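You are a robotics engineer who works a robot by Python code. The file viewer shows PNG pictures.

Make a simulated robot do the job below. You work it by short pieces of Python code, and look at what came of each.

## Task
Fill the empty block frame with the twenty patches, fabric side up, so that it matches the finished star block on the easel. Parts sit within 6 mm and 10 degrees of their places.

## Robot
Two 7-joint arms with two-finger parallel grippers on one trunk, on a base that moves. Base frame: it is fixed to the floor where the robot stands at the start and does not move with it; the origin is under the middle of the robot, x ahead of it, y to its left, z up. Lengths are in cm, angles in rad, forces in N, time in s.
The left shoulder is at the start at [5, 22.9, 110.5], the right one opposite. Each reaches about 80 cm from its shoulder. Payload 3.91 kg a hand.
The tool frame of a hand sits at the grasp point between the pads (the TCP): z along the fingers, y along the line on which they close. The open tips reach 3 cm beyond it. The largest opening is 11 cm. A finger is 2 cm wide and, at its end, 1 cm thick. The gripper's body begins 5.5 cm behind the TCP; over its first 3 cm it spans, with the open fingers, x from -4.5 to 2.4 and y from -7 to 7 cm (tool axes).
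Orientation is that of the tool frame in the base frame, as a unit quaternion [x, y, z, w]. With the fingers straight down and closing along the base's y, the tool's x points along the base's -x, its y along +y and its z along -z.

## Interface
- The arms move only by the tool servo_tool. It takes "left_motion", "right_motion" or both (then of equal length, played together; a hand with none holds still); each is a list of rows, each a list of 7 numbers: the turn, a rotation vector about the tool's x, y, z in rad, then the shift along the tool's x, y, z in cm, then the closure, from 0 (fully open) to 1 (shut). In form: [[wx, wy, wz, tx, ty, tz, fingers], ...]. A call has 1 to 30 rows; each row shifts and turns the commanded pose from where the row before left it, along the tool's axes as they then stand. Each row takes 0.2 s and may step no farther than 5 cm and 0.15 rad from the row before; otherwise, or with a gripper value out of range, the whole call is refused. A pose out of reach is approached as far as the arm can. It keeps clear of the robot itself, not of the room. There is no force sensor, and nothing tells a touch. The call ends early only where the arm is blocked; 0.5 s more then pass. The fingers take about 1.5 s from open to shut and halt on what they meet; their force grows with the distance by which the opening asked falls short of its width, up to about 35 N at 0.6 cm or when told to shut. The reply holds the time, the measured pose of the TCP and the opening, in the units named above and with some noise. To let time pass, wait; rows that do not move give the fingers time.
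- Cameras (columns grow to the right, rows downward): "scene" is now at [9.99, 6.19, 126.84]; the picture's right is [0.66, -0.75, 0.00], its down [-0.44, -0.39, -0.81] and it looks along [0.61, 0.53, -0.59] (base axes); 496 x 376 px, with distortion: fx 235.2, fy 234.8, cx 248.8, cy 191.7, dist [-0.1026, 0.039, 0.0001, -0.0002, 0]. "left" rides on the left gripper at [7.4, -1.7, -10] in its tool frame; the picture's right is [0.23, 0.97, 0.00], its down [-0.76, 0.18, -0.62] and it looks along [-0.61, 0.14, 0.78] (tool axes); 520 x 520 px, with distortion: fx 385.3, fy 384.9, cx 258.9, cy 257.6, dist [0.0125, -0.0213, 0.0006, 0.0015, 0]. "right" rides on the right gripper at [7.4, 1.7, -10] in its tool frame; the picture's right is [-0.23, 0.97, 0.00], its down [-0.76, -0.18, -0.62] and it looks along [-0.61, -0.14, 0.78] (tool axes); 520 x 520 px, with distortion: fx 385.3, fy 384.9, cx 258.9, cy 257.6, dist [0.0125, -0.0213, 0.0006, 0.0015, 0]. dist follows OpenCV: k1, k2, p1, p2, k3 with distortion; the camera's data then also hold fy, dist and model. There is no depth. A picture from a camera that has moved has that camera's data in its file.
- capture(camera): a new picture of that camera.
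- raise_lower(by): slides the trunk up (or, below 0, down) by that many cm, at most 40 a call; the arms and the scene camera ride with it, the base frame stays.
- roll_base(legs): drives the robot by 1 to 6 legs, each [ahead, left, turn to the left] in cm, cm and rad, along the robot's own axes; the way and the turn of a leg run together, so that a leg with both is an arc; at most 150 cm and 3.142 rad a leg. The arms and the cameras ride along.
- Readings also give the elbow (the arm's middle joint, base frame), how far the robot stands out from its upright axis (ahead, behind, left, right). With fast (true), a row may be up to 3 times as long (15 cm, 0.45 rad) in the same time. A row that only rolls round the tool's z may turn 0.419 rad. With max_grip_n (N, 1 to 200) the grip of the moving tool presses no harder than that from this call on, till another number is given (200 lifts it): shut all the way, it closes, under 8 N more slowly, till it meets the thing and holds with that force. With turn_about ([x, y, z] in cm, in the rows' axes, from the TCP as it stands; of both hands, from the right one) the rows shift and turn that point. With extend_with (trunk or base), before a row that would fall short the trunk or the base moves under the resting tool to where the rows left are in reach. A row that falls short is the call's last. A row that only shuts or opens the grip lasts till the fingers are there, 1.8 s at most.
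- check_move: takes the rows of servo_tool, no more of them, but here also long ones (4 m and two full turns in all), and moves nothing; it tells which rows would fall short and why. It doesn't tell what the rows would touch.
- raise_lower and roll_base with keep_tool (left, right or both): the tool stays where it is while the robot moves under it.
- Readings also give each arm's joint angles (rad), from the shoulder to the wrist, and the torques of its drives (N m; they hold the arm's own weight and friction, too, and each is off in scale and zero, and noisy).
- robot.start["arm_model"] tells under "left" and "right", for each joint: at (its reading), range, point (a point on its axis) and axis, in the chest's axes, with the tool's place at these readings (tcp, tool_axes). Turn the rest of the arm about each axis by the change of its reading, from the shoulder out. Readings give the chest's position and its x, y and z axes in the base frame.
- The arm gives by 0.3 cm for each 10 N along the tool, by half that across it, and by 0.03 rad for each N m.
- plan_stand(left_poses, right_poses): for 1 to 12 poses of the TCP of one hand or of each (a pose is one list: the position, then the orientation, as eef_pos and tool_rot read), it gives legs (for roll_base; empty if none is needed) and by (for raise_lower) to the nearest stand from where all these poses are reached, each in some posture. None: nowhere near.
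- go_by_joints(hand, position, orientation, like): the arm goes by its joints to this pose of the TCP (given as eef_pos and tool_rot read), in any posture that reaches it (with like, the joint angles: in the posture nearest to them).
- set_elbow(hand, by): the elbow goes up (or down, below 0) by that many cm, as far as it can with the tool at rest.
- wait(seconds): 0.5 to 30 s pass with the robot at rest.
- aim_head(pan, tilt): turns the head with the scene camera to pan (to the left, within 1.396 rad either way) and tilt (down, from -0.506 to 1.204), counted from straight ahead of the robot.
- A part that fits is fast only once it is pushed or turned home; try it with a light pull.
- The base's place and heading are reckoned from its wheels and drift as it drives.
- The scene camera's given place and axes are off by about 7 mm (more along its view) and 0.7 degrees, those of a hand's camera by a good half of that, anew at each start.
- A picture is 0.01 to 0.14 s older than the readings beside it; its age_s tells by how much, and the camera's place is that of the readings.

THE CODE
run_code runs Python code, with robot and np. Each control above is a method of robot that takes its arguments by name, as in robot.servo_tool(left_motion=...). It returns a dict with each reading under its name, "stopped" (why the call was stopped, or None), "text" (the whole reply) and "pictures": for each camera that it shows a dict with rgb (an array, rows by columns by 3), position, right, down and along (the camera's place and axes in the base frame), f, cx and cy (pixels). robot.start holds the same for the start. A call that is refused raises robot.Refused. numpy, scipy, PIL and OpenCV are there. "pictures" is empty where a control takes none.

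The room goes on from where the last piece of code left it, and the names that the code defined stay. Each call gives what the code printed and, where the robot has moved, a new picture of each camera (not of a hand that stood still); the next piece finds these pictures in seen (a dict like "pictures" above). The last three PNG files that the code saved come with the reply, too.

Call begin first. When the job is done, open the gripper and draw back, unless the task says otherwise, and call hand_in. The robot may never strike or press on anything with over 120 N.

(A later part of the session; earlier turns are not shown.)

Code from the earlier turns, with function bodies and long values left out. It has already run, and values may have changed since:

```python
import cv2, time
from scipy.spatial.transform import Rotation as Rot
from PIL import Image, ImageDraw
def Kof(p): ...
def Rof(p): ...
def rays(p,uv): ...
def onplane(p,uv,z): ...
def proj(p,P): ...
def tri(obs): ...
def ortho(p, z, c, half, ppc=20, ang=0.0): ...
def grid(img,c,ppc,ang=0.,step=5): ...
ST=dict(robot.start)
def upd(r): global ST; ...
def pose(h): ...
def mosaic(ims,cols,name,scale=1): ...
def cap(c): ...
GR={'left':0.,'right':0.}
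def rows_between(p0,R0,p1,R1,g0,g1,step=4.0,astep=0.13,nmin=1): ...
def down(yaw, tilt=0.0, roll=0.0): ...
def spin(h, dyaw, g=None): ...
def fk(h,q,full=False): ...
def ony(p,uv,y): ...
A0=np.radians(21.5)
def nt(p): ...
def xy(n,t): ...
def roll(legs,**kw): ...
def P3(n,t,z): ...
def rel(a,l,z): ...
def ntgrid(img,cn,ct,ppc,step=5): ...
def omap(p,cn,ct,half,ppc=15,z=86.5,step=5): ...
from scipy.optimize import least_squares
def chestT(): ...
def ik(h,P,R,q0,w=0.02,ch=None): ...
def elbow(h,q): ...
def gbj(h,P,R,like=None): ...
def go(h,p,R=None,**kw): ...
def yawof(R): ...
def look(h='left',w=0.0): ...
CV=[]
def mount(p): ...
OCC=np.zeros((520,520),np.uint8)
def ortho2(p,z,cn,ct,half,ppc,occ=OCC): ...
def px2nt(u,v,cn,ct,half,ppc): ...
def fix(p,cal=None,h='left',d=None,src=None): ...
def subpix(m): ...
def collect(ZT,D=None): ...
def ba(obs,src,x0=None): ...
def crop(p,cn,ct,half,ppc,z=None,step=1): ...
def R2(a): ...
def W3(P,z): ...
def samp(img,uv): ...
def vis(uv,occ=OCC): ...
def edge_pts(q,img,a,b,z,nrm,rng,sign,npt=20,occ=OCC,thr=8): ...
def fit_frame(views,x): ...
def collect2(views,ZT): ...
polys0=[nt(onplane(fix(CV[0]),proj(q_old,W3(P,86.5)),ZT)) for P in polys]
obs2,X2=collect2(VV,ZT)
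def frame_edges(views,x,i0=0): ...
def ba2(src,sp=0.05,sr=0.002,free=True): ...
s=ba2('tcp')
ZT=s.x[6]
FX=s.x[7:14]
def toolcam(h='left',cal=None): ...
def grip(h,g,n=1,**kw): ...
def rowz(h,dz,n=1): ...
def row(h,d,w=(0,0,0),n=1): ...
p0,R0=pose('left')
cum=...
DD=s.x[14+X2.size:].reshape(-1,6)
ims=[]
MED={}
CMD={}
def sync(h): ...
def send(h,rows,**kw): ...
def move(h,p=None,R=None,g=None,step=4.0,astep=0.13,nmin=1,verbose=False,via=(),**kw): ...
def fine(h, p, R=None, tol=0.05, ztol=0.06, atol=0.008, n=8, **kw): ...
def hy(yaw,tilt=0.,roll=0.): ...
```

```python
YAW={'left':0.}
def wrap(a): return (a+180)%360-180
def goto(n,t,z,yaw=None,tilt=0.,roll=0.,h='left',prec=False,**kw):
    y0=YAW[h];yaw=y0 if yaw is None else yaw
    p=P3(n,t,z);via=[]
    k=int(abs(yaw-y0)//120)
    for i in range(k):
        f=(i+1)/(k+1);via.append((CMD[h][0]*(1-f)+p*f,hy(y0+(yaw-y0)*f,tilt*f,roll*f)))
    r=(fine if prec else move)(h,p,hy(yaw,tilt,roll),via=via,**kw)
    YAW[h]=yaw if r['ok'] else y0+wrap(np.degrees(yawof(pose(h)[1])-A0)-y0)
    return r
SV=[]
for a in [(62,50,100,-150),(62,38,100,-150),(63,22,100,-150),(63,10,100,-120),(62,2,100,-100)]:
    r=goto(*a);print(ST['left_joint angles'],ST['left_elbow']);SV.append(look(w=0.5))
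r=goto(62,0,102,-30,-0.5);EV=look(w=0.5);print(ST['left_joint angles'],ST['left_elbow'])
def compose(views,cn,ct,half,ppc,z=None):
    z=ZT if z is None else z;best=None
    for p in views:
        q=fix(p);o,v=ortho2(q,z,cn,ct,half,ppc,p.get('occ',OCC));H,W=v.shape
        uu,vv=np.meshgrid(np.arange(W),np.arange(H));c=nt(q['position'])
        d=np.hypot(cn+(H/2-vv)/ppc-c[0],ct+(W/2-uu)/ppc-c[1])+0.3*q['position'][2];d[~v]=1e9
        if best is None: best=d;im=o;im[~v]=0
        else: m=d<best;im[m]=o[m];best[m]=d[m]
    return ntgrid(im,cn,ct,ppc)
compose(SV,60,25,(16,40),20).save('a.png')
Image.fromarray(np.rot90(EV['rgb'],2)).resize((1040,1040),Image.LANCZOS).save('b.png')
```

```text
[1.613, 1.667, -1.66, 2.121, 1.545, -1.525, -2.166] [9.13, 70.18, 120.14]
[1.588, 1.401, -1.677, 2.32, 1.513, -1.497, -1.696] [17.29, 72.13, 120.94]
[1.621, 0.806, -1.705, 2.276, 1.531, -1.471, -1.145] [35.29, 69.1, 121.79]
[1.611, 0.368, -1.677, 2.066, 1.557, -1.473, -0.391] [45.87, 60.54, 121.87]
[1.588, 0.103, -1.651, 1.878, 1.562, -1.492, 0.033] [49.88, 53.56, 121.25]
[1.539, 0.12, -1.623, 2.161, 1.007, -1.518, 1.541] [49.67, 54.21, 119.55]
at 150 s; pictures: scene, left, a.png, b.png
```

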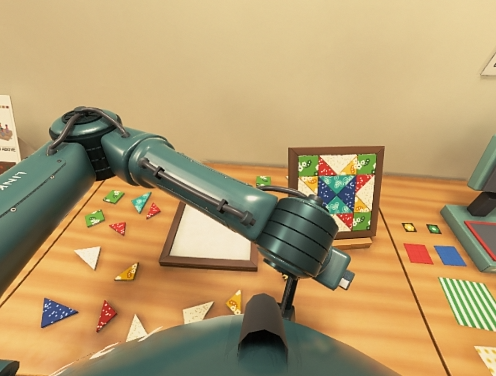

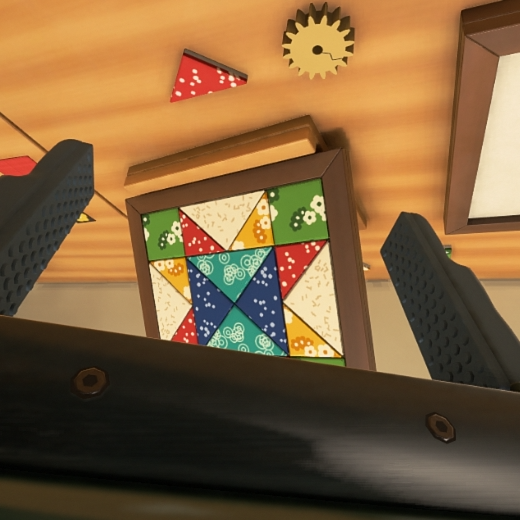

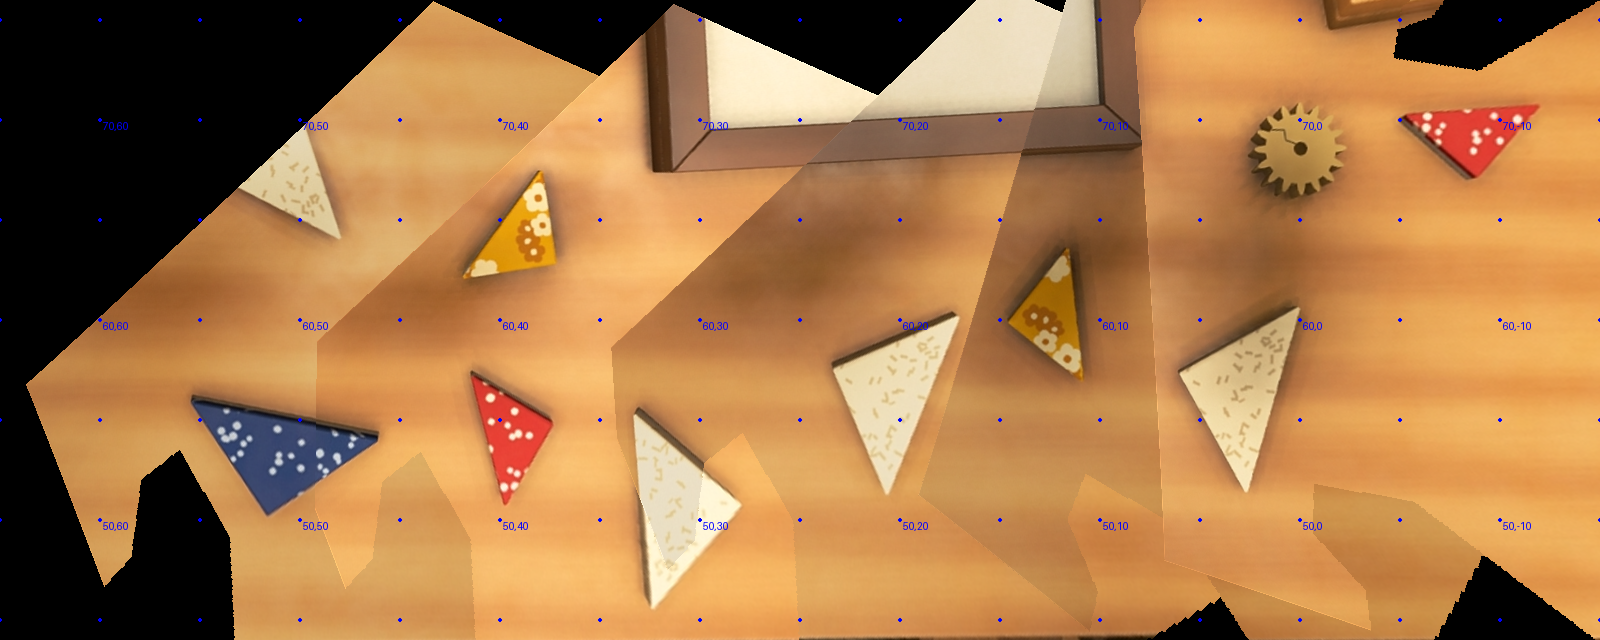

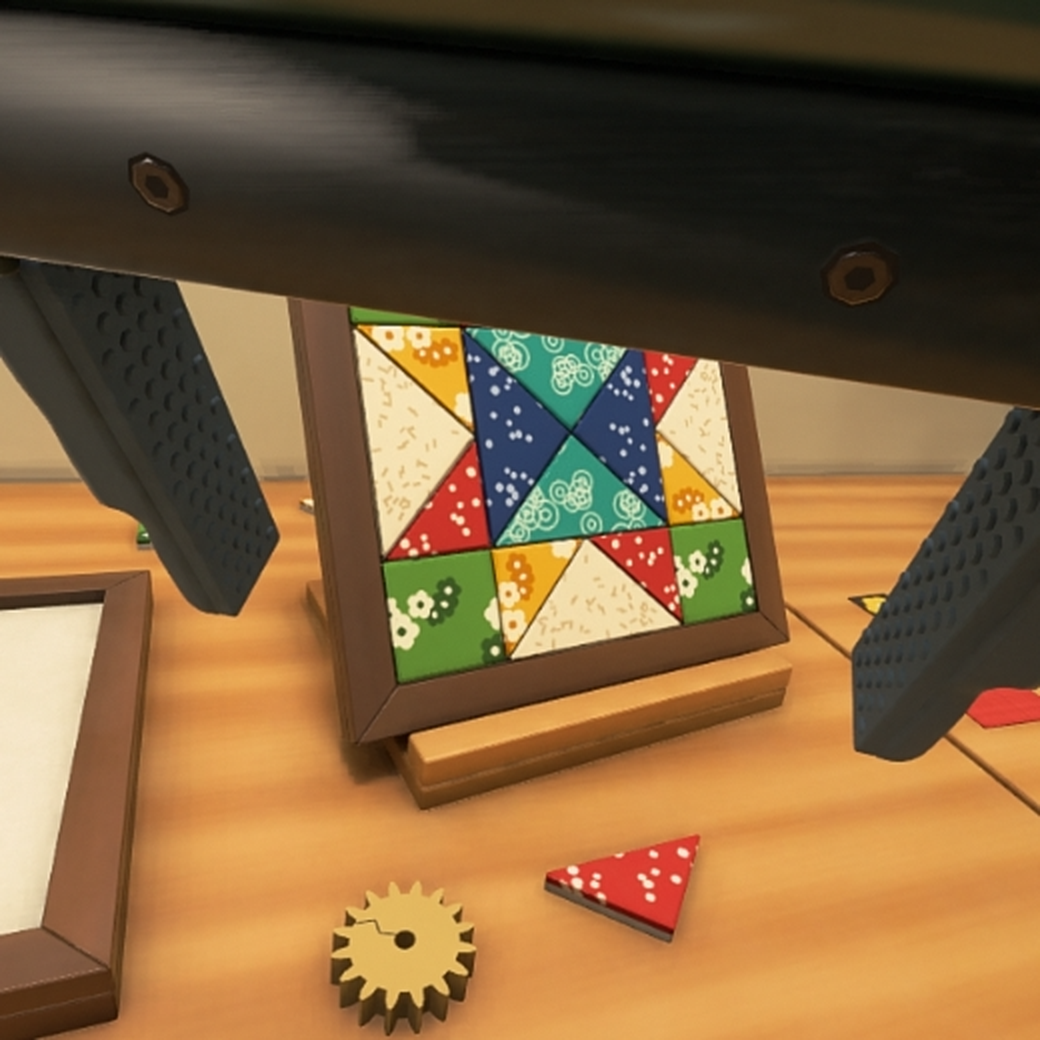

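```python
r=goto(62,0,112,-30,-0.65);EV2=look(w=0.5)
Image.fromarray(np.rot90(EV2['rgb'],2)).resize((1040,1040),Image.LANCZOS).save('b.png')
r=goto(62,10,104,-60,0)
r=goto(63,39,97,-60,0.25);Y1=look(w=0.5)
r=goto(55,51,97,-120,0.2);N1=look(w=0.5)
ims=[crop(Y1,64,39,6,60,step=0),crop(N1,53.5,51,6,60,step=0),crop(SV[1],64,39,6,60,step=0),crop(SV[0],53.5,51,6,60,step=0)]
for p,c in[(Y1,(64,39)),(N1,(53.5,51))]:
    q=fix(p);print((nt(q['position'])-c)/(q['position'][2]-ZT))
mosaic(ims,2,'a.png')
```

```text
[-0.198  0.154]
[0.126 0.234]
at 158 s; pictures: scene, left, b.png, a.png
```

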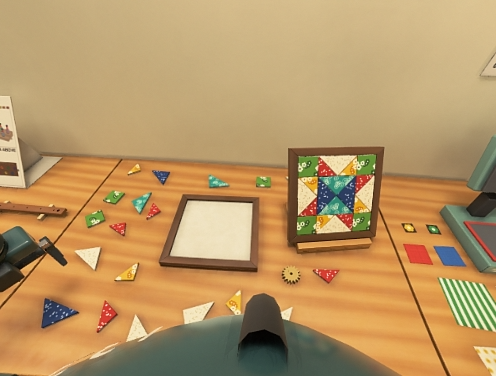

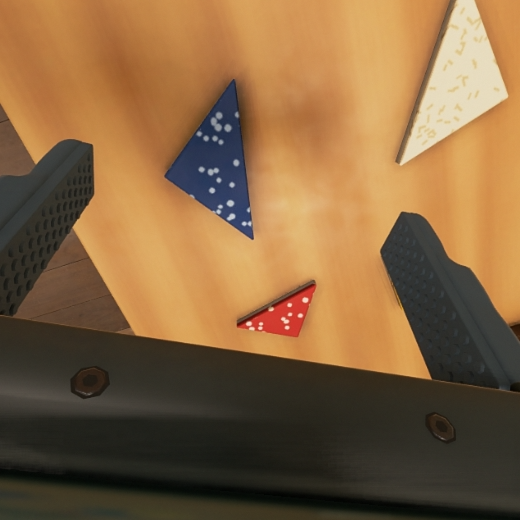

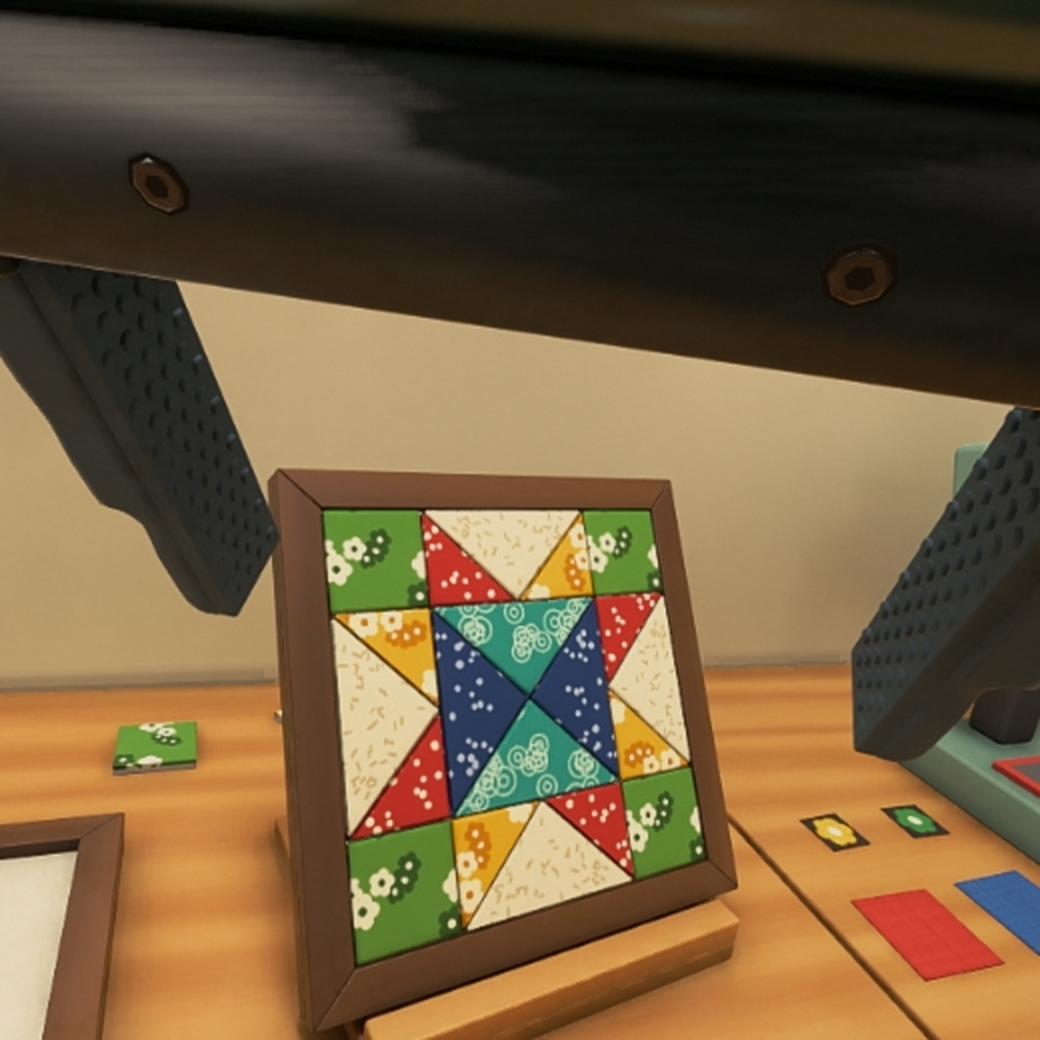

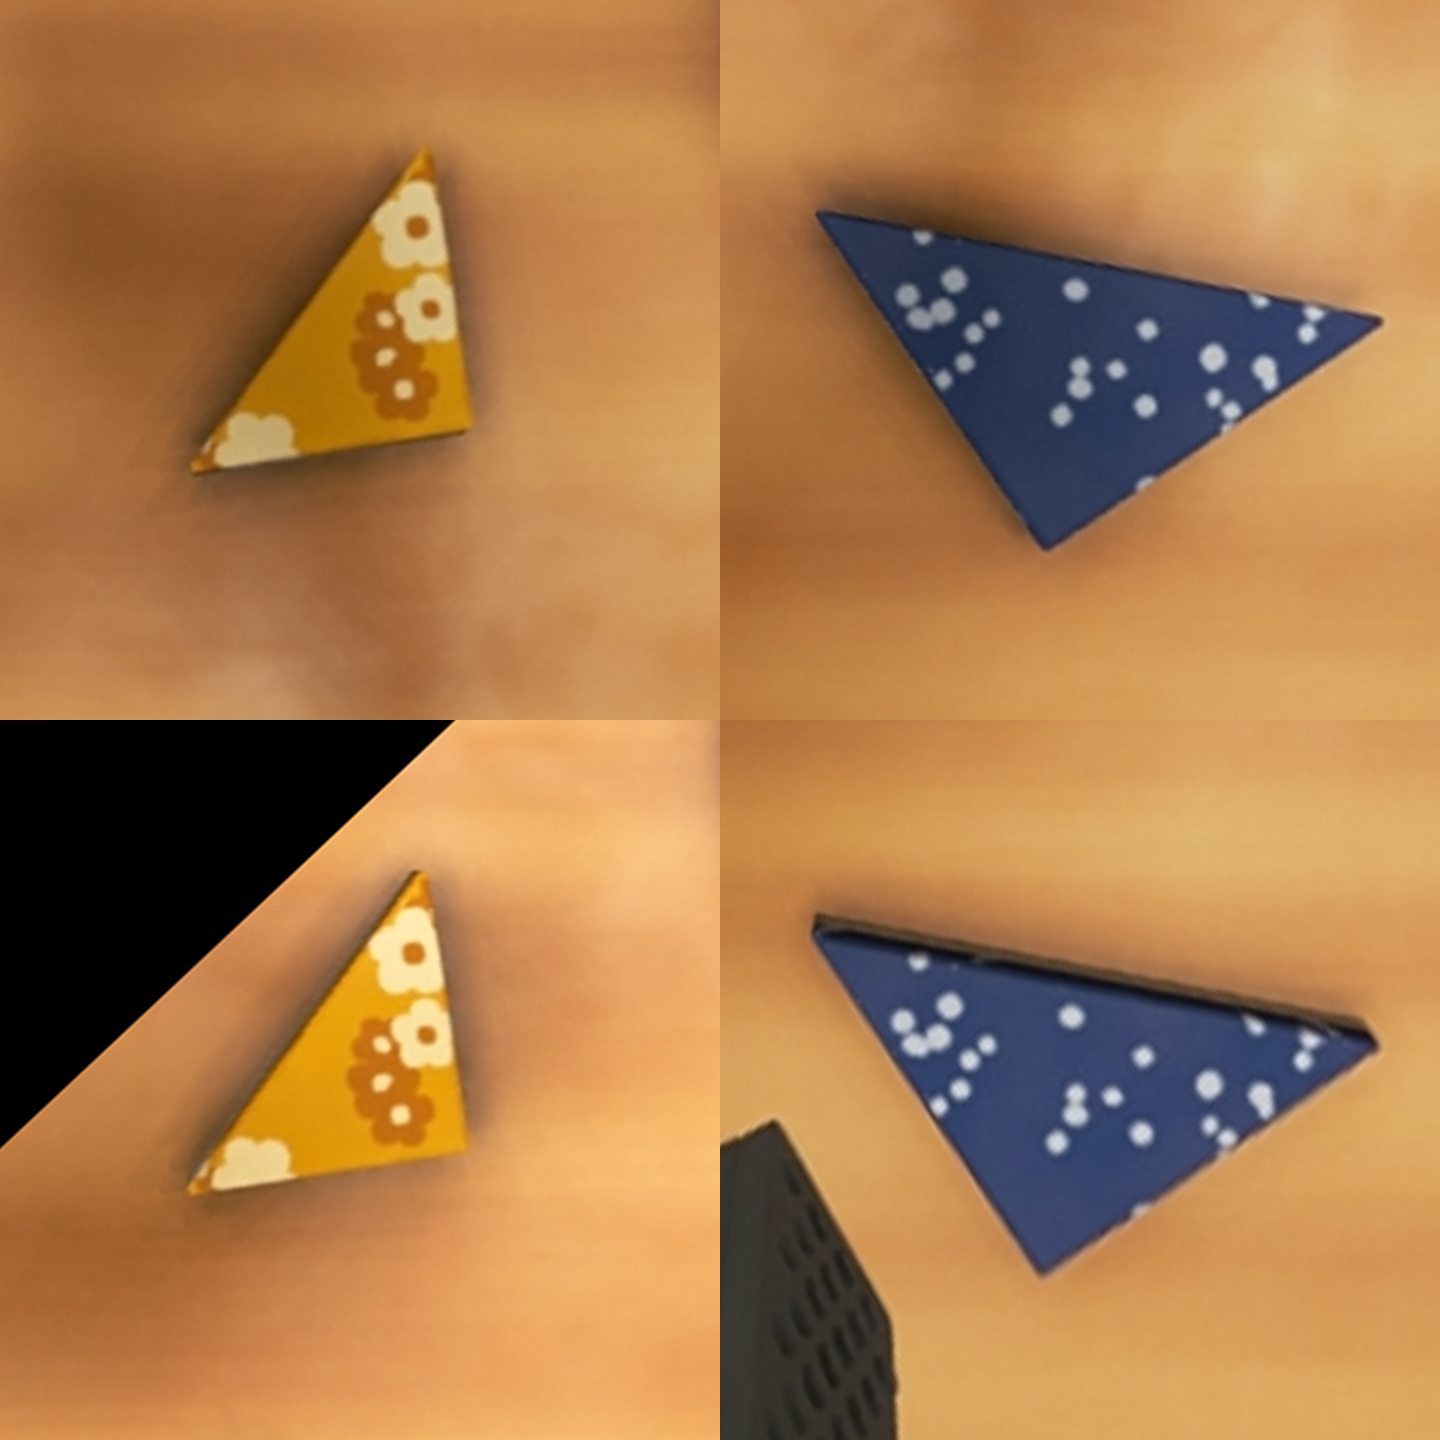

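```python
from scipy.ndimage import gaussian_filter
HL,HS,SQ=4.89,3.42,4.92
SHAPE={'L':np.array([[0,-HL],[HL,0],[0,HL]]),'S':np.array([[0,-HS],[HS,0],[0,HS]]),'Q':np.array([[-1,-1],[1,-1],[1,1],[-1,1]])*SQ/2}
KIND={'red':'S','yellow':'S','teal':'L','navy':'L','cream':'L','green':'Q'}
def rigid(A,B):
    a,b=A-A.mean(0),B-B.mean(0);th=np.arctan2((a[:,0]*b[:,1]-a[:,1]*b[:,0]).sum(),(a*b).sum())
    return np.r_[B.mean(0)-R2(th)@A.mean(0),np.degrees(th)]
def tf(x,P): return np.asarray(P)@R2(np.radians(x[2])).T+x[:2]
def inside(poly,P,m=0):
    ok=np.ones(len(P),bool)
    for i in range(len(poly)):
        e=poly[(i+1)%len(poly)]-poly[i];e=e/np.linalg.norm(e);ok&=((P-poly[i])@np.array([-e[1],e[0]]))>m
    return ok
def tri_pose(kind,a,b,apex):
    a,b,apex=map(np.array,(a,b,apex))
    if (apex-a)[0]*(b-a)[1]-(apex-a)[1]*(b-a)[0]<0: a,b=b,a
    return rigid(SHAPE[kind],np.array([a,apex,b]))
TPL={}
def mktpl(name,img,corners):
    C=np.array([px2nt(u,v,0,0,6,60) for u,v in corners]);k=KIND[name]
    x=rigid(SHAPE['Q'],C) if k=='Q' else tri_pose(k,*C)
    g=np.arange(-5,5.001,0.08);P=np.array(np.meshgrid(g,g)).reshape(2,-1).T;P=P[inside(SHAPE[k],P,0.13)]
    w=tf(x,P);uv=np.c_[(6-w[:,1])*60,(6-w[:,0])*60];f=img.astype(float)
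    ch=lambda im:(im[...,2]+0.5*im[...,1])
    TPL[name]=dict(P=P,v=samp(gaussian_filter(ch(f),2.0),uv),vc=samp(gaussian_filter(ch(f),6),uv),rgb=np.stack([samp(f[...,c],uv) for c in range(3)],1))
    print(name,len(P),np.abs(np.sort(np.linalg.norm(tf(x,SHAPE[k])[:,None]-C[None],axis=2),1)[:,0]).round(3))
mktpl('red',MED[4][1],[(143,335),(513,502),(412,232)])
mktpl('green',MED[1][1],[(370,143),(150,338),(352,565),(570,366)])
mktpl('teal',MED[2][1],[(452,62),(465,652),(165,362)])
mktpl('cream',MED[5][1],[(49,306),(571,575),(446,174)])
mktpl('yellow',np.array(ims[0]),[(429,143),(187,472),(472,429)])
mktpl('navy',np.array(ims[1]),[(92,209),(670,320),(325,553)])
def occmask(op,h='left'):
    m=np.zeros((520,520),np.uint8);cv2.fillPoly(m,[np.array([[0,312],[520,388],[520,520],[0,520]])],1)
    for sg in(-1,1):
        for (y0,y1,z0,z1,x1) in [(-0.03,1.35,0,3.07,1.1),(-0.03,2.0,-5.5,0.7,1.2),(0.3,2.6,-5.5,-3.2,1.7)]:
            B=np.array([[x,sg*(op/2+y),z] for x in(-x1,x1) for y in(y0,y1) for z in(z0,z1)])
            uv=proj(toolcam(h),B);uv=uv[uv[:,0]>-5000]
            cv2.fillConvexPoly(m,cv2.convexHull(np.round(uv).astype(np.int32)),1)
    return cv2.dilate(m,np.ones((3,3),np.uint8))
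def look(h='left',w=0.5):
    if w: upd(robot.wait(seconds=w))
    p=cap(h);p['op']=ST[h+'_opening'];p['occ']=occmask(p['op']) if h=='left' else None
    return p
def locate(p,name,x0,z=None,rng=0.8,arng=12,free3=False,cam=None):
    # x0=(n,t,deg); returns pose, score, visible share
    z=ZT if z is None else z;q=fix(p) if cam is None else cam;occ=p.get('occ',OCC);t=TPL[name];x0=np.array(x0,float)
    f=q['rgb'].astype(float);g=f[...,2]+0.5*f[...,1]
    c=tf(x0,t['P'].mean(0)[None])[0];sc=385/np.linalg.norm(W3(c,z)[0]-q['position'])
    if rng>0:
        ppc=12.5;half=rng+6.0
        qq=dict(q);qq['rgb']=np.dstack([gaussian_filter(g,sc*0.07),1.-occ]).astype(np.float32)
        o=ortho(qq,z,xy(*c),half,ppc,A0);H=o.shape[0];V=(o[...,1]>0.98).astype(np.float32);I=o[...,0]*V;best=(-9,)
        for a in np.arange(-arng,arng+.1,3):
            w=(t['P']-t['P'].mean(0))@R2(np.radians(x0[2]+a)).T;S_=150
            iu=np.round(75-w[:,1]*ppc).astype(int);iv=np.round(75-w[:,0]*ppc).astype(int)
            M=np.zeros((S_,S_),np.float32);Tm=M.copy();M[iv,iu]=1;Tm[iv,iu]=t['vc']-t['vc'].mean()
            cc=lambda A,B:cv2.matchTemplate(A,B,cv2.TM_CCORR)
            n=cc(V,M)+1e-3;sI=cc(I,M);sT=cc(V,Tm);sII=cc(I*I,M)-sI*sI/n;sTT=cc(V,Tm*Tm)-sT*sT/n;sIT=cc(I,Tm)-sI*sT/n
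            ncc=sIT/np.sqrt(np.maximum(sII*sTT,1e-3));ncc[n<0.25*M.sum()]=-1;ncc=ncc*np.minimum(1,n/M.sum()/0.5)**0.3
            j,i=np.unravel_index(np.argmax(ncc),ncc.shape)
            if ncc[j,i]>best[0]: best=(ncc[j,i],a,c+np.array([H/2-(j+75),H/2-(i+75)])/ppc)
        th=x0[2]+best[1];x0=np.r_[best[2]-R2(np.radians(th))@t['P'].mean(0),th]
    P=t['P'];Pc=P-P.mean(0);x=np.r_[x0,0,0,0] if free3 else x0
    def pix(x): return proj(q,W3(tf(x,P),z+(x[3]+Pc@x[4:6] if len(x)>3 else 0)))
    for key,sg in(('vc',0.09),('v',0.02)):
        im=gaussian_filter(g,sc*sg);ok=vis(pix(x),occ)
        if ok.sum()<150: return x,0.,0.
        tv=t[key][ok];Bm=np.c_[np.ones(ok.sum()),Pc[ok],tv,tv[:,None]*Pc[ok]];Q,_=np.linalg.qr(Bm);Q0,_=np.linalg.qr(Bm[:,:3])
        def res(x):
            v=samp(im,pix(x)[ok]);v0=v-Q0@(Q0.T@v);return (v-Q@(Q.T@v))/np.linalg.norm(v0)
        xs=np.array([1,1,15,1,.3,.3])[:len(x)];xb=x.copy()
        s_=least_squares(lambda d:res(xb+(d-1)*xs),np.ones(len(x)),diff_step=0.004,max_nfev=20);x=xb+(s_.x-1)*xs
    return x,float(np.sqrt(max(0,1-2*s_.cost))),ok.mean()
def m2(u,v): return np.array([76-v/20,65-u/20])
PT={}
def T3(name,a,b,c): return [name,tri_pose(KIND[name],a,b,c)]
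PT['navy1']=T3('navy',m2(192,401),m2(378,438),m2(268,516));PT['red1']=T3('red',m2(471,375),m2(505,505),m2(552,422))
PT['yellow1']=T3('yellow',m2(541,171),m2(464,278),m2(556,263));PT['cream1']=T3('cream',m2(634,415),m2(652,609),m2(742,505))
PT['cream2']=T3('cream',m2(959,318),m2(887,495),m2(832,369));PT['yellow2']=T3('yellow',m2(1067,248),m2(1082,381),m2(1007,322))
PT['cream3']=T3('cream',m2(1299,308),m2(1247,492),m2(1179,372));PT['red2']=T3('red',m2(1403,115),m2(1540,105),m2(1476,177))
PT['teal1']=T3('teal',polys0[2][0],polys0[2][1],polys0[2][2]);PT['red3']=T3('red',polys0[3][0],polys0[3][2],polys0[3][1])
PT['red4']=T3('red',polys0[4][1],polys0[4][2],polys0[4][0]);PT['cream4']=T3('cream',polys0[5][1],polys0[5][2],polys0[5][0])
PT['green1']=['green',rigid(SHAPE['Q'],polys0[1][[0,3,2,1]])];PT['green2']=['green',rigid(SHAPE['Q'],polys0[0][[3,2,1,0]])]
t0=time.time()
for k,(name,x) in PT.items():
    out=[]
    for p in SV+CV[:3]:
        if vis(proj(fix(p),W3(tf(x,TPL[name]['P']),ZT))).mean()>0.8:
            out.append(locate(p,name,x))
    print(k,x,[(o[0].round(2).tolist(),round(o[1],2)) for o in out])
    PT[k][1]=max(out,key=lambda o:o[1])[0]
print(time.time()-t0)
```

```text
red 1482 [0.037 0.007 0.038]
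green 3364 [0.041 0.069 0.077 0.032]
teal 3192 [0.022 0.012 0.035]
cream 3192 [0.038 0.065 0.027]
yellow 1482 [0.021 0.014 0.014]
navy 3192 [0.012 0.007 0.018]
navy1 [ 55.017  50.724 169.072] [([54.98, 50.72, 168.96], 0.99)]
red1 [ 54.007  40.635 -75.082] [([53.94, 40.41, -75.45], 0.99), ([53.87, 40.62, -75.59], 1.0)]
yellow1 [  64.799   39.909 -125.74 ] [([64.88, 39.74, -126.14], 0.97), ([64.78, 39.93, -126.24], 1.0)]
cream1 [ 50.375  32.824 -85.018] [([50.38, 32.51, -85.79], 0.86), ([50.31, 32.75, -85.92], 0.94)]
cream2 [55.684 18.858 67.798] [([55.64, 18.59, 67.72], 0.97), ([55.75, 18.83, 67.85], 0.95)]
yellow2 [60.277 11.267 96.411] [([60.47, 11.05, 96.84], 0.98), ([60.3, 11.23, 96.42], 1.0)]
cream3 [56.018  1.35  74.014] [([56.2, 0.88, 74.16], 0.96), ([55.99, 1.05, 73.94], 0.96), ([55.16, 2.45, 59.64], 0.35)]
red2 [  70.52    -8.569 -175.907] [([70.57, -8.66, -176.13], 0.99)]
teal1 [88.023 44.543 91.576] [([88.03, 44.53, 91.15], 0.96), ([88.07, 44.5, 91.13], 0.98), ([88.14, 44.68, 91.15], 0.98)]
red3 [ 84.742  41.751 -85.402] [([84.77, 41.81, -85.61], 0.99), ([84.8, 41.77, -85.65], 1.0)]
red4 [ 76.162  48.45  -23.839] [([76.24, 48.53, -24.32], 0.99), ([76.24, 48.5, -24.31], 0.99), ([76.31, 48.68, -24.31], 0.99)]
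cream4 [ 65.88   52.072 -26.761] [([66.07, 52.14, -27.22], 0.95), ([66.09, 52.31, -27.19], 0.98)]
green1 [ 79.636  57.487 132.772] [([79.75, 57.44, 131.94], 0.99), ([79.85, 57.67, 132.0], 1.0)]
green2 [ 89.254  56.417 -99.964] [([89.42, 56.43, -99.61], 0.97), ([89.45, 56.42, -99.47], 0.98), ([89.58, 56.66, -99.62], 0.98)]
13.154338121414185
at 158 s; pictures: none, as the robot has not moved
```

```python
TH=0.6;ZTAB=ZT-TH
def gop(w): return float(np.clip(1-w/11.,0,1))
def grip(h,g,**kw): return send(h,[[0,0,0,0,0,0,float(g)]],**kw)
def gc(name,x):
    k=KIND[name];return tf(x,[[{'L':HL/2,'S':HS/2,'Q':0}[k],0]])[0]
def gw(name): return {'L':HL,'S':HS,'Q':SQ}[KIND[name]]
def handpose(p=None):
    P,R=pose('left') if p is None else (p['tp'],p['tr'])
    tip=P+R.apply([0,0,3]);return np.r_[nt(tip),wrap(np.degrees(yawof(R)-A0))],tip[2]
def relp(a,b): return np.r_[R2(-np.radians(a[2]))@(b[:2]-a[:2]),wrap(b[2]-a[2])]
def comp(a,b): return np.r_[tf(a,b[None,:2])[0],a[2]+b[2]]
def inv(a): return relp(a,np.zeros(3))
def tipto(n,t,ztip,yaw,**kw): return goto(n,t,ztip+3,yaw,**kw)
def near(a,ref): return ref+wrap(a-ref)
def show(p,items,name='a.png',c=None,half=7,z=None,ppc=50):
    z=ZT if z is None else z;c=handpose(p)[0][:2] if c is None else c
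    im=Image.fromarray(ortho(fix(p),z,xy(*c),half,ppc,A0));d=ImageDraw.Draw(im)
    for it in items:
        P=tf(it[1],SHAPE[KIND[it[0]]]);P=np.r_[P,P[:1]];d.line([((c[1]+half-b)*ppc,(c[0]+half-a)*ppc) for a,b in P],fill=it[2] if len(it)>2 else (255,0,255))
    if name: im.save(name)
    return im
def touch(zexp,maxd=0.45):
    # lower the tips until they stop; returns tip z at contact
    p,R=CMD['left']
    for d in np.arange(0.2,maxd+.01,0.125):
        move('left',[p[0],p[1],zexp+3-d],R,step=0.6);z=handpose()[1]
        if z-(zexp-d)>0.17: return z
    return None
k='green1';name,x=PT[k];yaw=42
goto(62,50,100,-60)
c=gc(name,x);yaw=near(x[2]-90,yaw)
tipto(*c,ZTAB+8,yaw,g=gop(gw(name)+1.6))
tipto(*c,ZTAB+2.2,yaw,prec=True);p=look()
x,sc,v=locate(p,name,x);print(x,sc,v,handpose(),ST['left_opening'])
print(locate(p,name,x,rng=0,free3=True))
show(p,[(name,x)]);PT[k][1]=x
```

```text
[ 79.747  57.099 131.932] 0.9771715572818956 1.0 (array([79.886, 57.546, 41.685]), np.float64(86.34002398838962)) 6.49
(array([ 79.735,  57.082, 131.712,   0.063,   0.002,  -0.035]), 0.9875110877333267, np.float64(1.0))
at 169 s; pictures: scene, left, a.png
```

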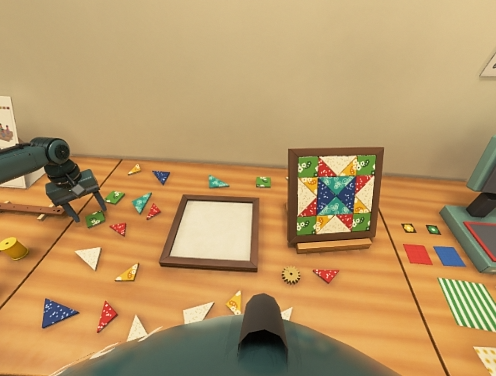

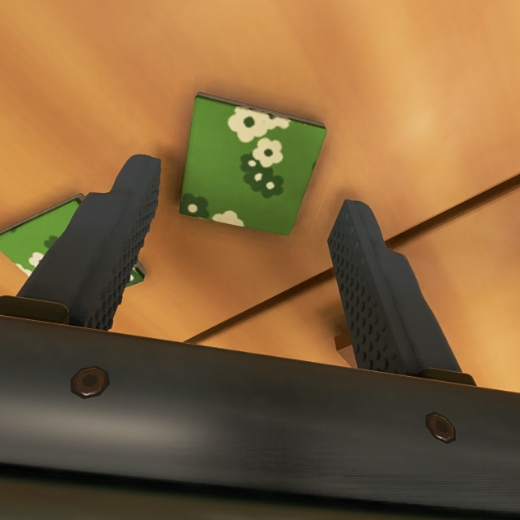

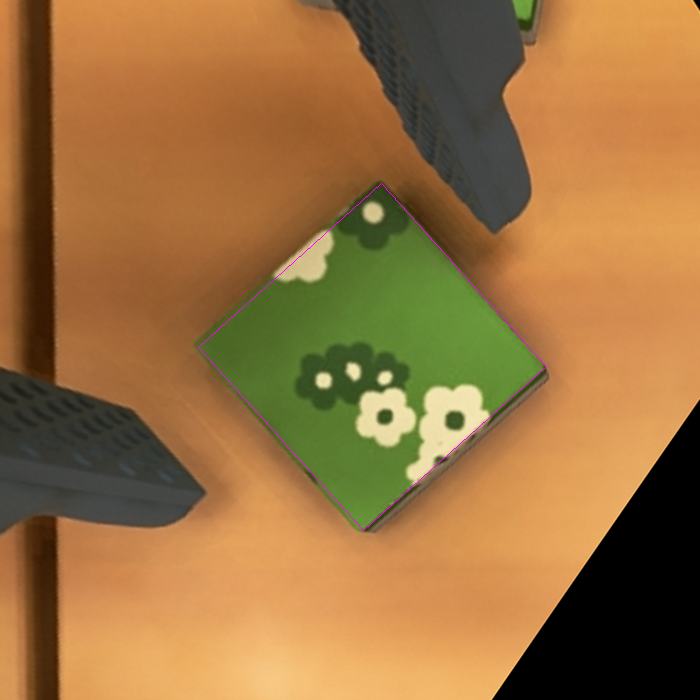

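```python
WV=[]
for zt in [2.2,6]:
  for yaw in ([132,42,-48,-138] if zt<3 else [-138,-48,42,132]):
    tipto(*x[:2],ZTAB+zt,yaw,prec=True);p=look();WV.append(p)
    a=locate(p,name,x);b=locate(p,name,a[0],rng=0,free3=True);hp=handpose(p)
    print(yaw,a[0],round(a[1],3),'free',b[0],round(b[1],3),'hand',hp[0],round(hp[1],2),np.array(p['position'])-p['tp']-p['tr'].apply([7.36,-1.72,-10]),ST['chest position'])
```

```text
132 [ 79.727  57.158 131.898] 0.977 free [ 79.81   57.103 131.903   0.188  -0.007   0.001] 0.984 hand [ 79.713  57.058 131.901] 86.23 [ 0.094 -0.017 -0.015] [24.9, 18.15, 120.98]
42 [ 79.73   57.294 132.028] 0.979 free [ 79.716  57.271 131.787   0.067  -0.001  -0.029] 0.988 hand [79.758 57.102 42.098] 86.21 [-0.008 -0.043 -0.09 ] [24.89, 18.15, 120.97]
-48 [ 79.81   57.266 132.017] 0.97 free [ 79.728  57.336 131.963   0.21    0.011  -0.   ] 0.976 hand [ 79.871  57.036 -47.85 ] 86.29 [-0.141 -0.105  0.04 ] [24.94, 18.15, 120.92]
-138 [ 79.758  57.221 132.008] 0.976 free [ 79.796  57.268 131.967   0.106   0.003   0.001] 0.977 hand [  79.728   57.062 -138.06 ] 86.23 [-0.029 -0.144 -0.062] [24.96, 18.32, 120.7]
-138 [ 79.704  57.285 131.952] 0.989 free [ 79.744  57.333 131.83    0.142   0.012   0.003] 0.991 hand [  79.657   57.052 -138.   ] 90.04 [ 0.098 -0.035 -0.079] [24.97, 18.32, 120.7]
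-48 [ 79.678  57.292 131.949] 0.986 free [ 79.629  57.334 131.965   0.158   0.009  -0.001] 0.988 hand [ 79.783  57.123 -48.099] 90.1 [ 0.111 -0.022 -0.035] [25.08, 18.18, 120.69]
42 [ 79.677  57.203 132.017] 0.984 free [ 79.674  57.198 131.807   0.022   0.003  -0.031] 0.989 hand [79.706 57.045 42.098] 90.1 [ 0.079 -0.091 -0.152] [24.87, 18.34, 120.83]
132 [ 79.813  57.188 131.833] 0.987 free [ 79.875  57.144 131.81    0.186  -0.007  -0.   ] 0.991 hand [ 79.712  57.092 132.261] 90.15 [ 0.058 -0.041  0.11 ] [24.96, 18.18, 120.95]
at 217 s; pictures: scene, left
```

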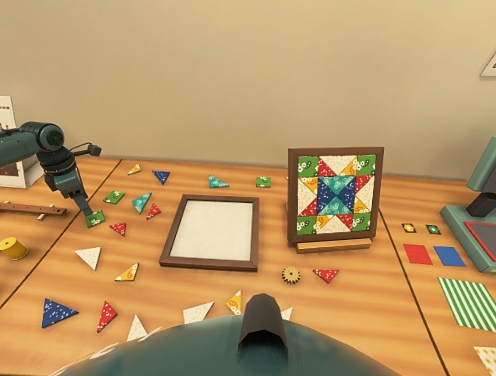

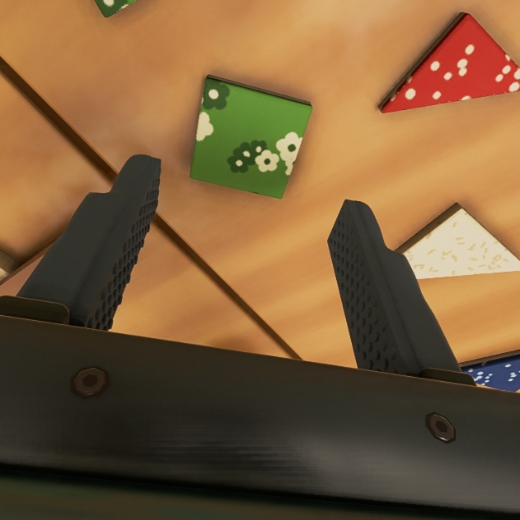

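```python
x=np.array([79.74,57.24,131.97])
tipto(*x[:2],ZTAB+2,42)
tipto(*x[:2],ZTAB+0.5,42,prec=True,step=1.)
p=look();print(locate(p,name,x,rng=0),handpose())
zc=touch(ZTAB);print('contact',zc,ST['left_joint torques'])
tipto(*x[:2],zc+0.2,42,prec=True);print(handpose())
grip('left',1.0,max_grip_n=8);p1=look();print(ST['left_opening'],handpose(),locate(p1,name,x,rng=0,free3=True))
tipto(*x[:2],zc+2.2,42,step=1.);p2=look();hp,hz=handpose(p2)
print(ST['left_opening'],hp,hz,locate(p2,name,x,z=hz+0.4,rng=0,free3=True))
mosaic([p['rgb'][50:330,100:420],p1['rgb'][50:330,100:420],p2['rgb'][50:330,100:420]],3,'a.png',1.8)
```

```text
(array([ 79.811,  57.313, 132.042]), 0.9756775711025487, np.float64(1.0)) (array([79.743, 57.301, 42.353]), np.float64(84.73002398450602))
contact 84.10002400986805 [12.3, 3.53, 5.87, -0.4, -0.12, 0.35, 0.2]
(array([79.678, 57.236, 42.256]), np.float64(84.28000600248502))
4.86 (array([79.677, 57.242, 42.256]), np.float64(84.29002400986806)) (array([ 79.646,  57.152, 132.317,   0.078,  -0.001,  -0.023]), 0.9781986075070328, np.float64(0.9821640903686087))
4.86 [79.713 57.243 42.256] 86.34000600248503 (array([ 79.683,  57.157, 132.341,   0.034,  -0.002,  -0.022]), 0.9778978201542269, np.float64(0.9821640903686087))
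at 233 s; pictures: scene, left, a.png
```

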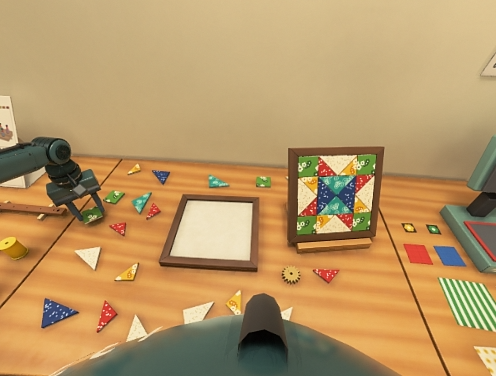

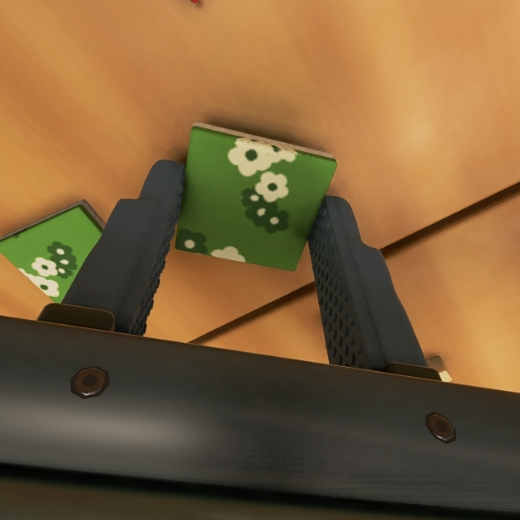

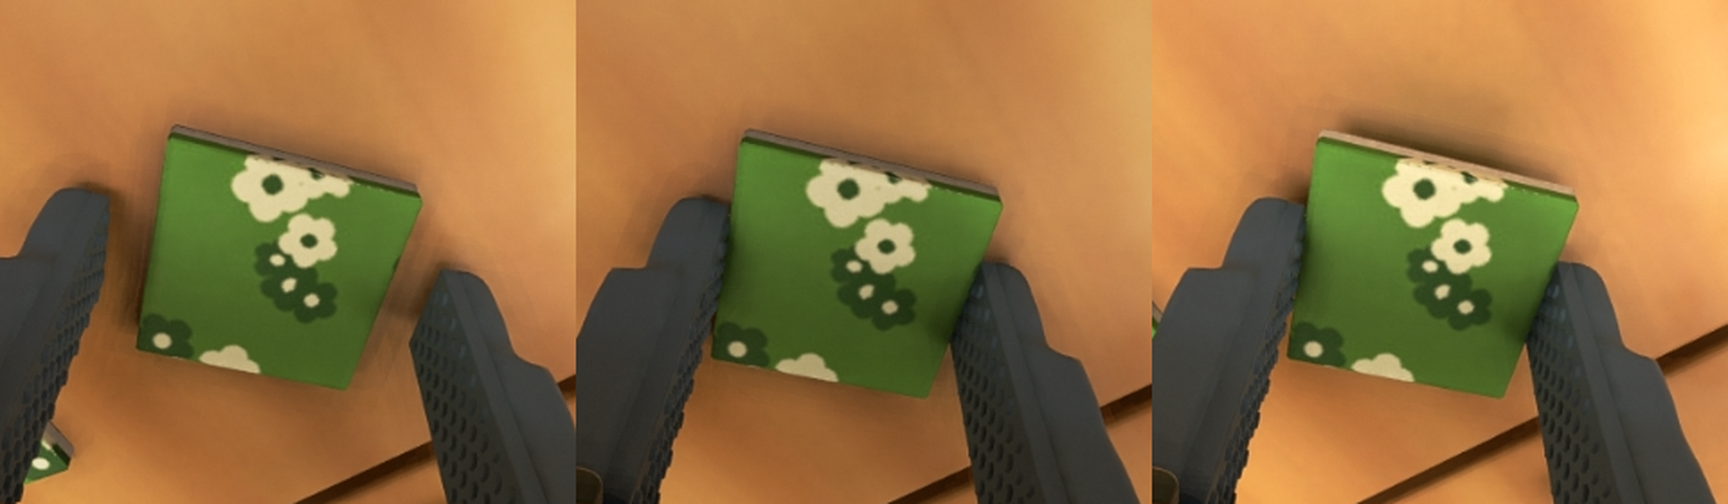

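```python
ZF=85.43;ZR=ZF+0.72;ZP=ZF+TH;FI=10.11;FO=12.075
FR=np.array([FX[0],FX[1],np.degrees(FX[2])])
SLOT={}
for k,nm in enumerate(['far','left','near','right']):
    r_=np.array([0,0,90.*k])
    SLOT['cream_'+nm]=('cream',comp(r_,np.array([9.955,0,180])))
    SLOT['red_'+nm]=('red',comp(r_,np.array([7.5-.032,2.5+.032,135])))
    SLOT['yellow_'+nm]=('yellow',comp(r_,np.array([7.5-.032,-2.5-.032,-135])))
    SLOT[('teal_' if k%2==0 else 'navy_')+nm]=('teal' if k%2==0 else 'navy',comp(r_,np.array([4.955,0,180])))
for nm,a,b in [('FL',1,1),('FR',1,-1),('NL',-1,1),('NR',-1,-1)]: SLOT['green_'+nm]=('green',np.array([7.5*a,7.5*b,0.]))
IN={}   # slot -> pose in frame coordinates
def frameloc(p,extra_occ=None,verbose=False,use_patches=True,skip=()):
    q=fix(p);occ=p['occ'] if extra_occ is None else (p['occ']|extra_occ);img=q['rgb'].astype(float);A=[];b=[];info=[]
    for k in range(4):
        a=np.radians(FR[2]+90*k);nr=R2(a)@[1,0];tg=R2(a)@[0,1];cam=(nt(q['position'])-FR[:2])@nr
        L=[]
        if cam<FO-1: L.append((img[...,0],FO,ZR,1,'out'))
        if len(IN)<4 and use_patches: L.append((img[...,2],FI,ZF if cam<FI else ZR,-1,'in'))
        for im,w,z,sg,lab in L:
            e=edge_pts(q,im,FR[:2]+nr*w-tg*w*1.15,FR[:2]+nr*w+tg*w*1.15,z,nr,0.45,sg,npt=40,occ=occ,thr=15)
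            if len(e)<4: continue
            P=nt(onplane(q,e,z))-FR[:2];d=P@nr-w;m=np.abs(d-np.median(d))<0.08
            if m.sum()<4: continue
            info.append((k,lab,int(m.sum()),round(np.median(d),2)))
            for Pi,di in zip(P[m],d[m]): A.append(np.r_[nr,-(Pi@tg)]/0.1);b.append(di/0.1)
    meas={}
    if use_patches:
        pp=dict(p);pp['occ']=occ
        for k,x in IN.items():
            if k in skip: continue
            nm=SLOT[k][0];w=comp(FR,x)
            if vis(proj(q,W3(tf(w,TPL[nm]['P']),ZP)),occ).mean()<0.5: continue
            y,sc,v=locate(pp,nm,w,z=ZP,rng=0.5,arng=3)
            if sc<0.85: continue
            meas[k]=y
    A+= [np.array([1/.2,0,0]),np.array([0,1/.2,0]),np.array([0,0,1/0.004])];b+=[0,0,0]
    for k,y in meas.items():
        c0=gc(SLOT[k][0],comp(FR,IN[k]));d=gc(SLOT[k][0],y)-c0;P=c0-FR[:2];info.append((k,d.round(2).tolist()))
        A+=[np.r_[1,0,-P[1]]/0.08,np.r_[0,1,P[0]]/0.08];b+=[d[0]/0.08,d[1]/0.08]
    A=np.array(A);b=np.array(b);d=least_squares(lambda d:A@d-b,np.zeros(3),loss='soft_l1').x
    F=FR+np.r_[d[:2],np.degrees(d[2])]
    if verbose: print('frame',F-FR,info)
    return F,{k:relp(F,y) for k,y in meas.items()}
HELD={}
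def heldmask(p,name,x,z):
    m=np.zeros((520,520),np.uint8);P=tf(x,SHAPE[KIND[name]]);uv=np.r_[proj(fix(p),W3(P,z)),proj(fix(p),W3(P,z-TH))]
    cv2.fillConvexPoly(m,cv2.convexHull(np.round(uv).astype(np.int32)),1);return cv2.dilate(m,np.ones((9,9),np.uint8))
def measure_held(p):
    hp,hz=handpose(p);z=hz+HELD['dz'];x,sc,v=locate(p,HELD['name'],comp(hp,HELD['rel']),z=z,rng=0.4,arng=3)
    return x,sc,z
hp,hz=handpose(p2);HELD=dict(name='green',dz=0.41,rel=relp(hp,locate(p2,'green',x,z=hz+0.41,rng=0)[0]));print(HELD)
tgt=np.array([7.5,-7.5,0]);hp=comp(comp(FR,tgt),inv(HELD['rel']));print(hp)
tipto(*x[:2],ZR+3,42,step=2)
tipto(*hp[:2],ZR+3,near(hp[2],-87),step=2.5,astep=0.1)
tipto(*hp[:2],ZR+0.7,near(hp[2],-87),prec=True,step=1.2)
p=look();xh,sc,z=measure_held(p);F,_=frameloc(p,heldmask(p,'green',xh,z),verbose=True);print(sc,relp(handpose(p)[0],xh),relp(F,xh),handpose(),ST['left_joint angles'])
```

```text
{'name': 'green', 'dz': 0.41, 'rel': array([-0.075, -0.041, 90.3  ])}
[ 87.877  13.377 -87.333]
frame [-0.012  0.105 -0.112] [(0, 'out', 10, np.float64(0.01)), (0, 'in', 10, np.float64(-0.03)), (3, 'out', 12, np.float64(-0.08)), (3, 'in', 7, np.float64(-0.14))]
0.9531548588765076 [-0.065 -0.041 90.126] [ 7.556 -7.547 -0.146] (array([ 87.91 ,  13.432, -87.418]), np.float64(87.03002400333646)) [1.374, 0.127, -1.627, 0.878, 1.468, -1.388, -0.754]
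at 245 s; pictures: scene, left
```

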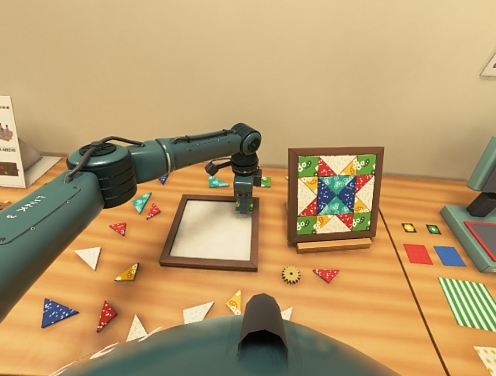

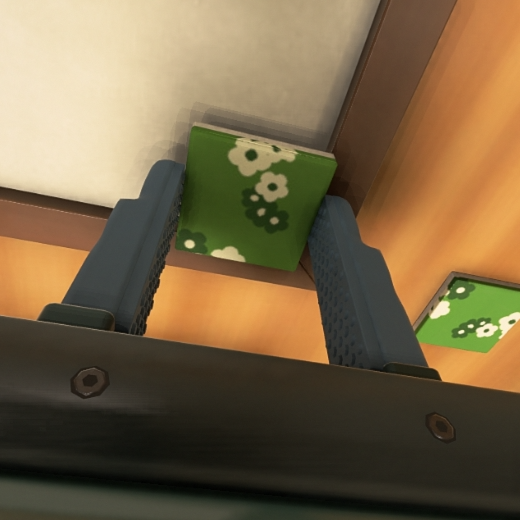

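```python
def fine(h,p,R=None,tol=0.05,ztol=0.06,atol=0.01,n=10,dbg=False,**kw):
    p=np.array(p,float);R=CMD[h][1] if R is None else R
    r=move(h,p,R,**kw);tp=p+R.apply([0,0,3])
    for i in range(n):
        if not r['ok']: break
        e0=pose(h)[0]-p
        send(h,[[0,0,0,0,0,0,GR[h]]])
        p1,R1=pose(h);e=p1+R1.apply([0,0,3])-tp;ea=(R1*R.inv()).as_rotvec()
        if dbg: print(i,e0.round(2),e.round(2),ea.round(3),ST['t'],ST['chest position'])
        if np.linalg.norm(e[:2])<tol and abs(e[2])<ztol and np.linalg.norm(ea)<atol: break
        if i==n-1: break
        k=0.5
        CMD[h]=(p+k*(p1-p),Rot.from_rotvec(k*ea)*R)
        r=move(h,p,R)
    r['err']=pose(h)[0]-p
    return r
tgt=np.array([7.45,-7.45,0]);hp=comp(comp(F,tgt),inv(HELD['rel']))
tipto(*hp[:2],ZR+0.4,near(hp[2],-87),prec=True,step=1.2,dbg=True)
p=look();xh,sc,z=measure_held(p);F,_=frameloc(p,heldmask(p,'green',xh,z),verbose=True);print(sc,relp(handpose(p)[0],xh),relp(F,xh),handpose())
```

```text
0 [0.21 0.06 0.01] [0.19 0.07 0.  ] [0.002 0.003 0.   ] 245.4 [25.08, 18.27, 120.77]
1 [-0.09 -0.11 -0.05] [-0.1  -0.1  -0.06] [0.002 0.003 0.   ] 246.2 [25.08, 18.27, 120.77]
2 [ 0.04  0.03 -0.06] [ 0.05  0.   -0.07] [-0.006 -0.001  0.   ] 246.9 [25.08, 18.27, 120.77]
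3 [-0.01 -0.1   0.05] [ 0.   -0.11  0.06] [-0.004  0.     0.   ] 247.6 [25.08, 18.27, 120.77]
4 [-0.07 -0.04  0.08] [-0.05  0.    0.08] [ 0.005 -0.003 -0.001] 248.3 [25.08, 18.27, 120.77]
5 [-0.06 -0.    0.08] [-0.05  0.01  0.08] [ 0.005 -0.003 -0.001] 248.9 [25.08, 18.27, 120.77]
6 [-0.01  0.14 -0.01] [-0.01  0.09 -0.01] [-0.007 -0.     0.   ] 249.6 [25.07, 18.27, 120.77]
7 [0.02 0.1  0.06] [0.01 0.13 0.06] [0.002 0.003 0.   ] 250.4 [25.07, 18.28, 120.77]
8 [0.03 0.11 0.07] [0.02 0.11 0.07] [0.002 0.003 0.   ] 251.0 [25.08, 18.27, 120.77]
9 [ 0.09 -0.04 -0.09] [ 0.07 -0.05 -0.12] [0.004 0.002 0.   ] 251.9 [25.08, 18.28, 120.77]
frame [ 0.045  0.106 -0.084] [(0, 'out', 11, np.float64(0.06)), (0, 'in', 10, np.float64(0.04)), (3, 'out', 12, np.float64(-0.08)), (3, 'in', 6, np.float64(-0.13))]
0.9540179099931078 [-0.065 -0.04  90.144] [ 7.421 -7.547 -0.156] (array([ 87.834,  13.43 , -87.418]), np.float64(86.43002400333647))
at 252 s; pictures: scene, left
```

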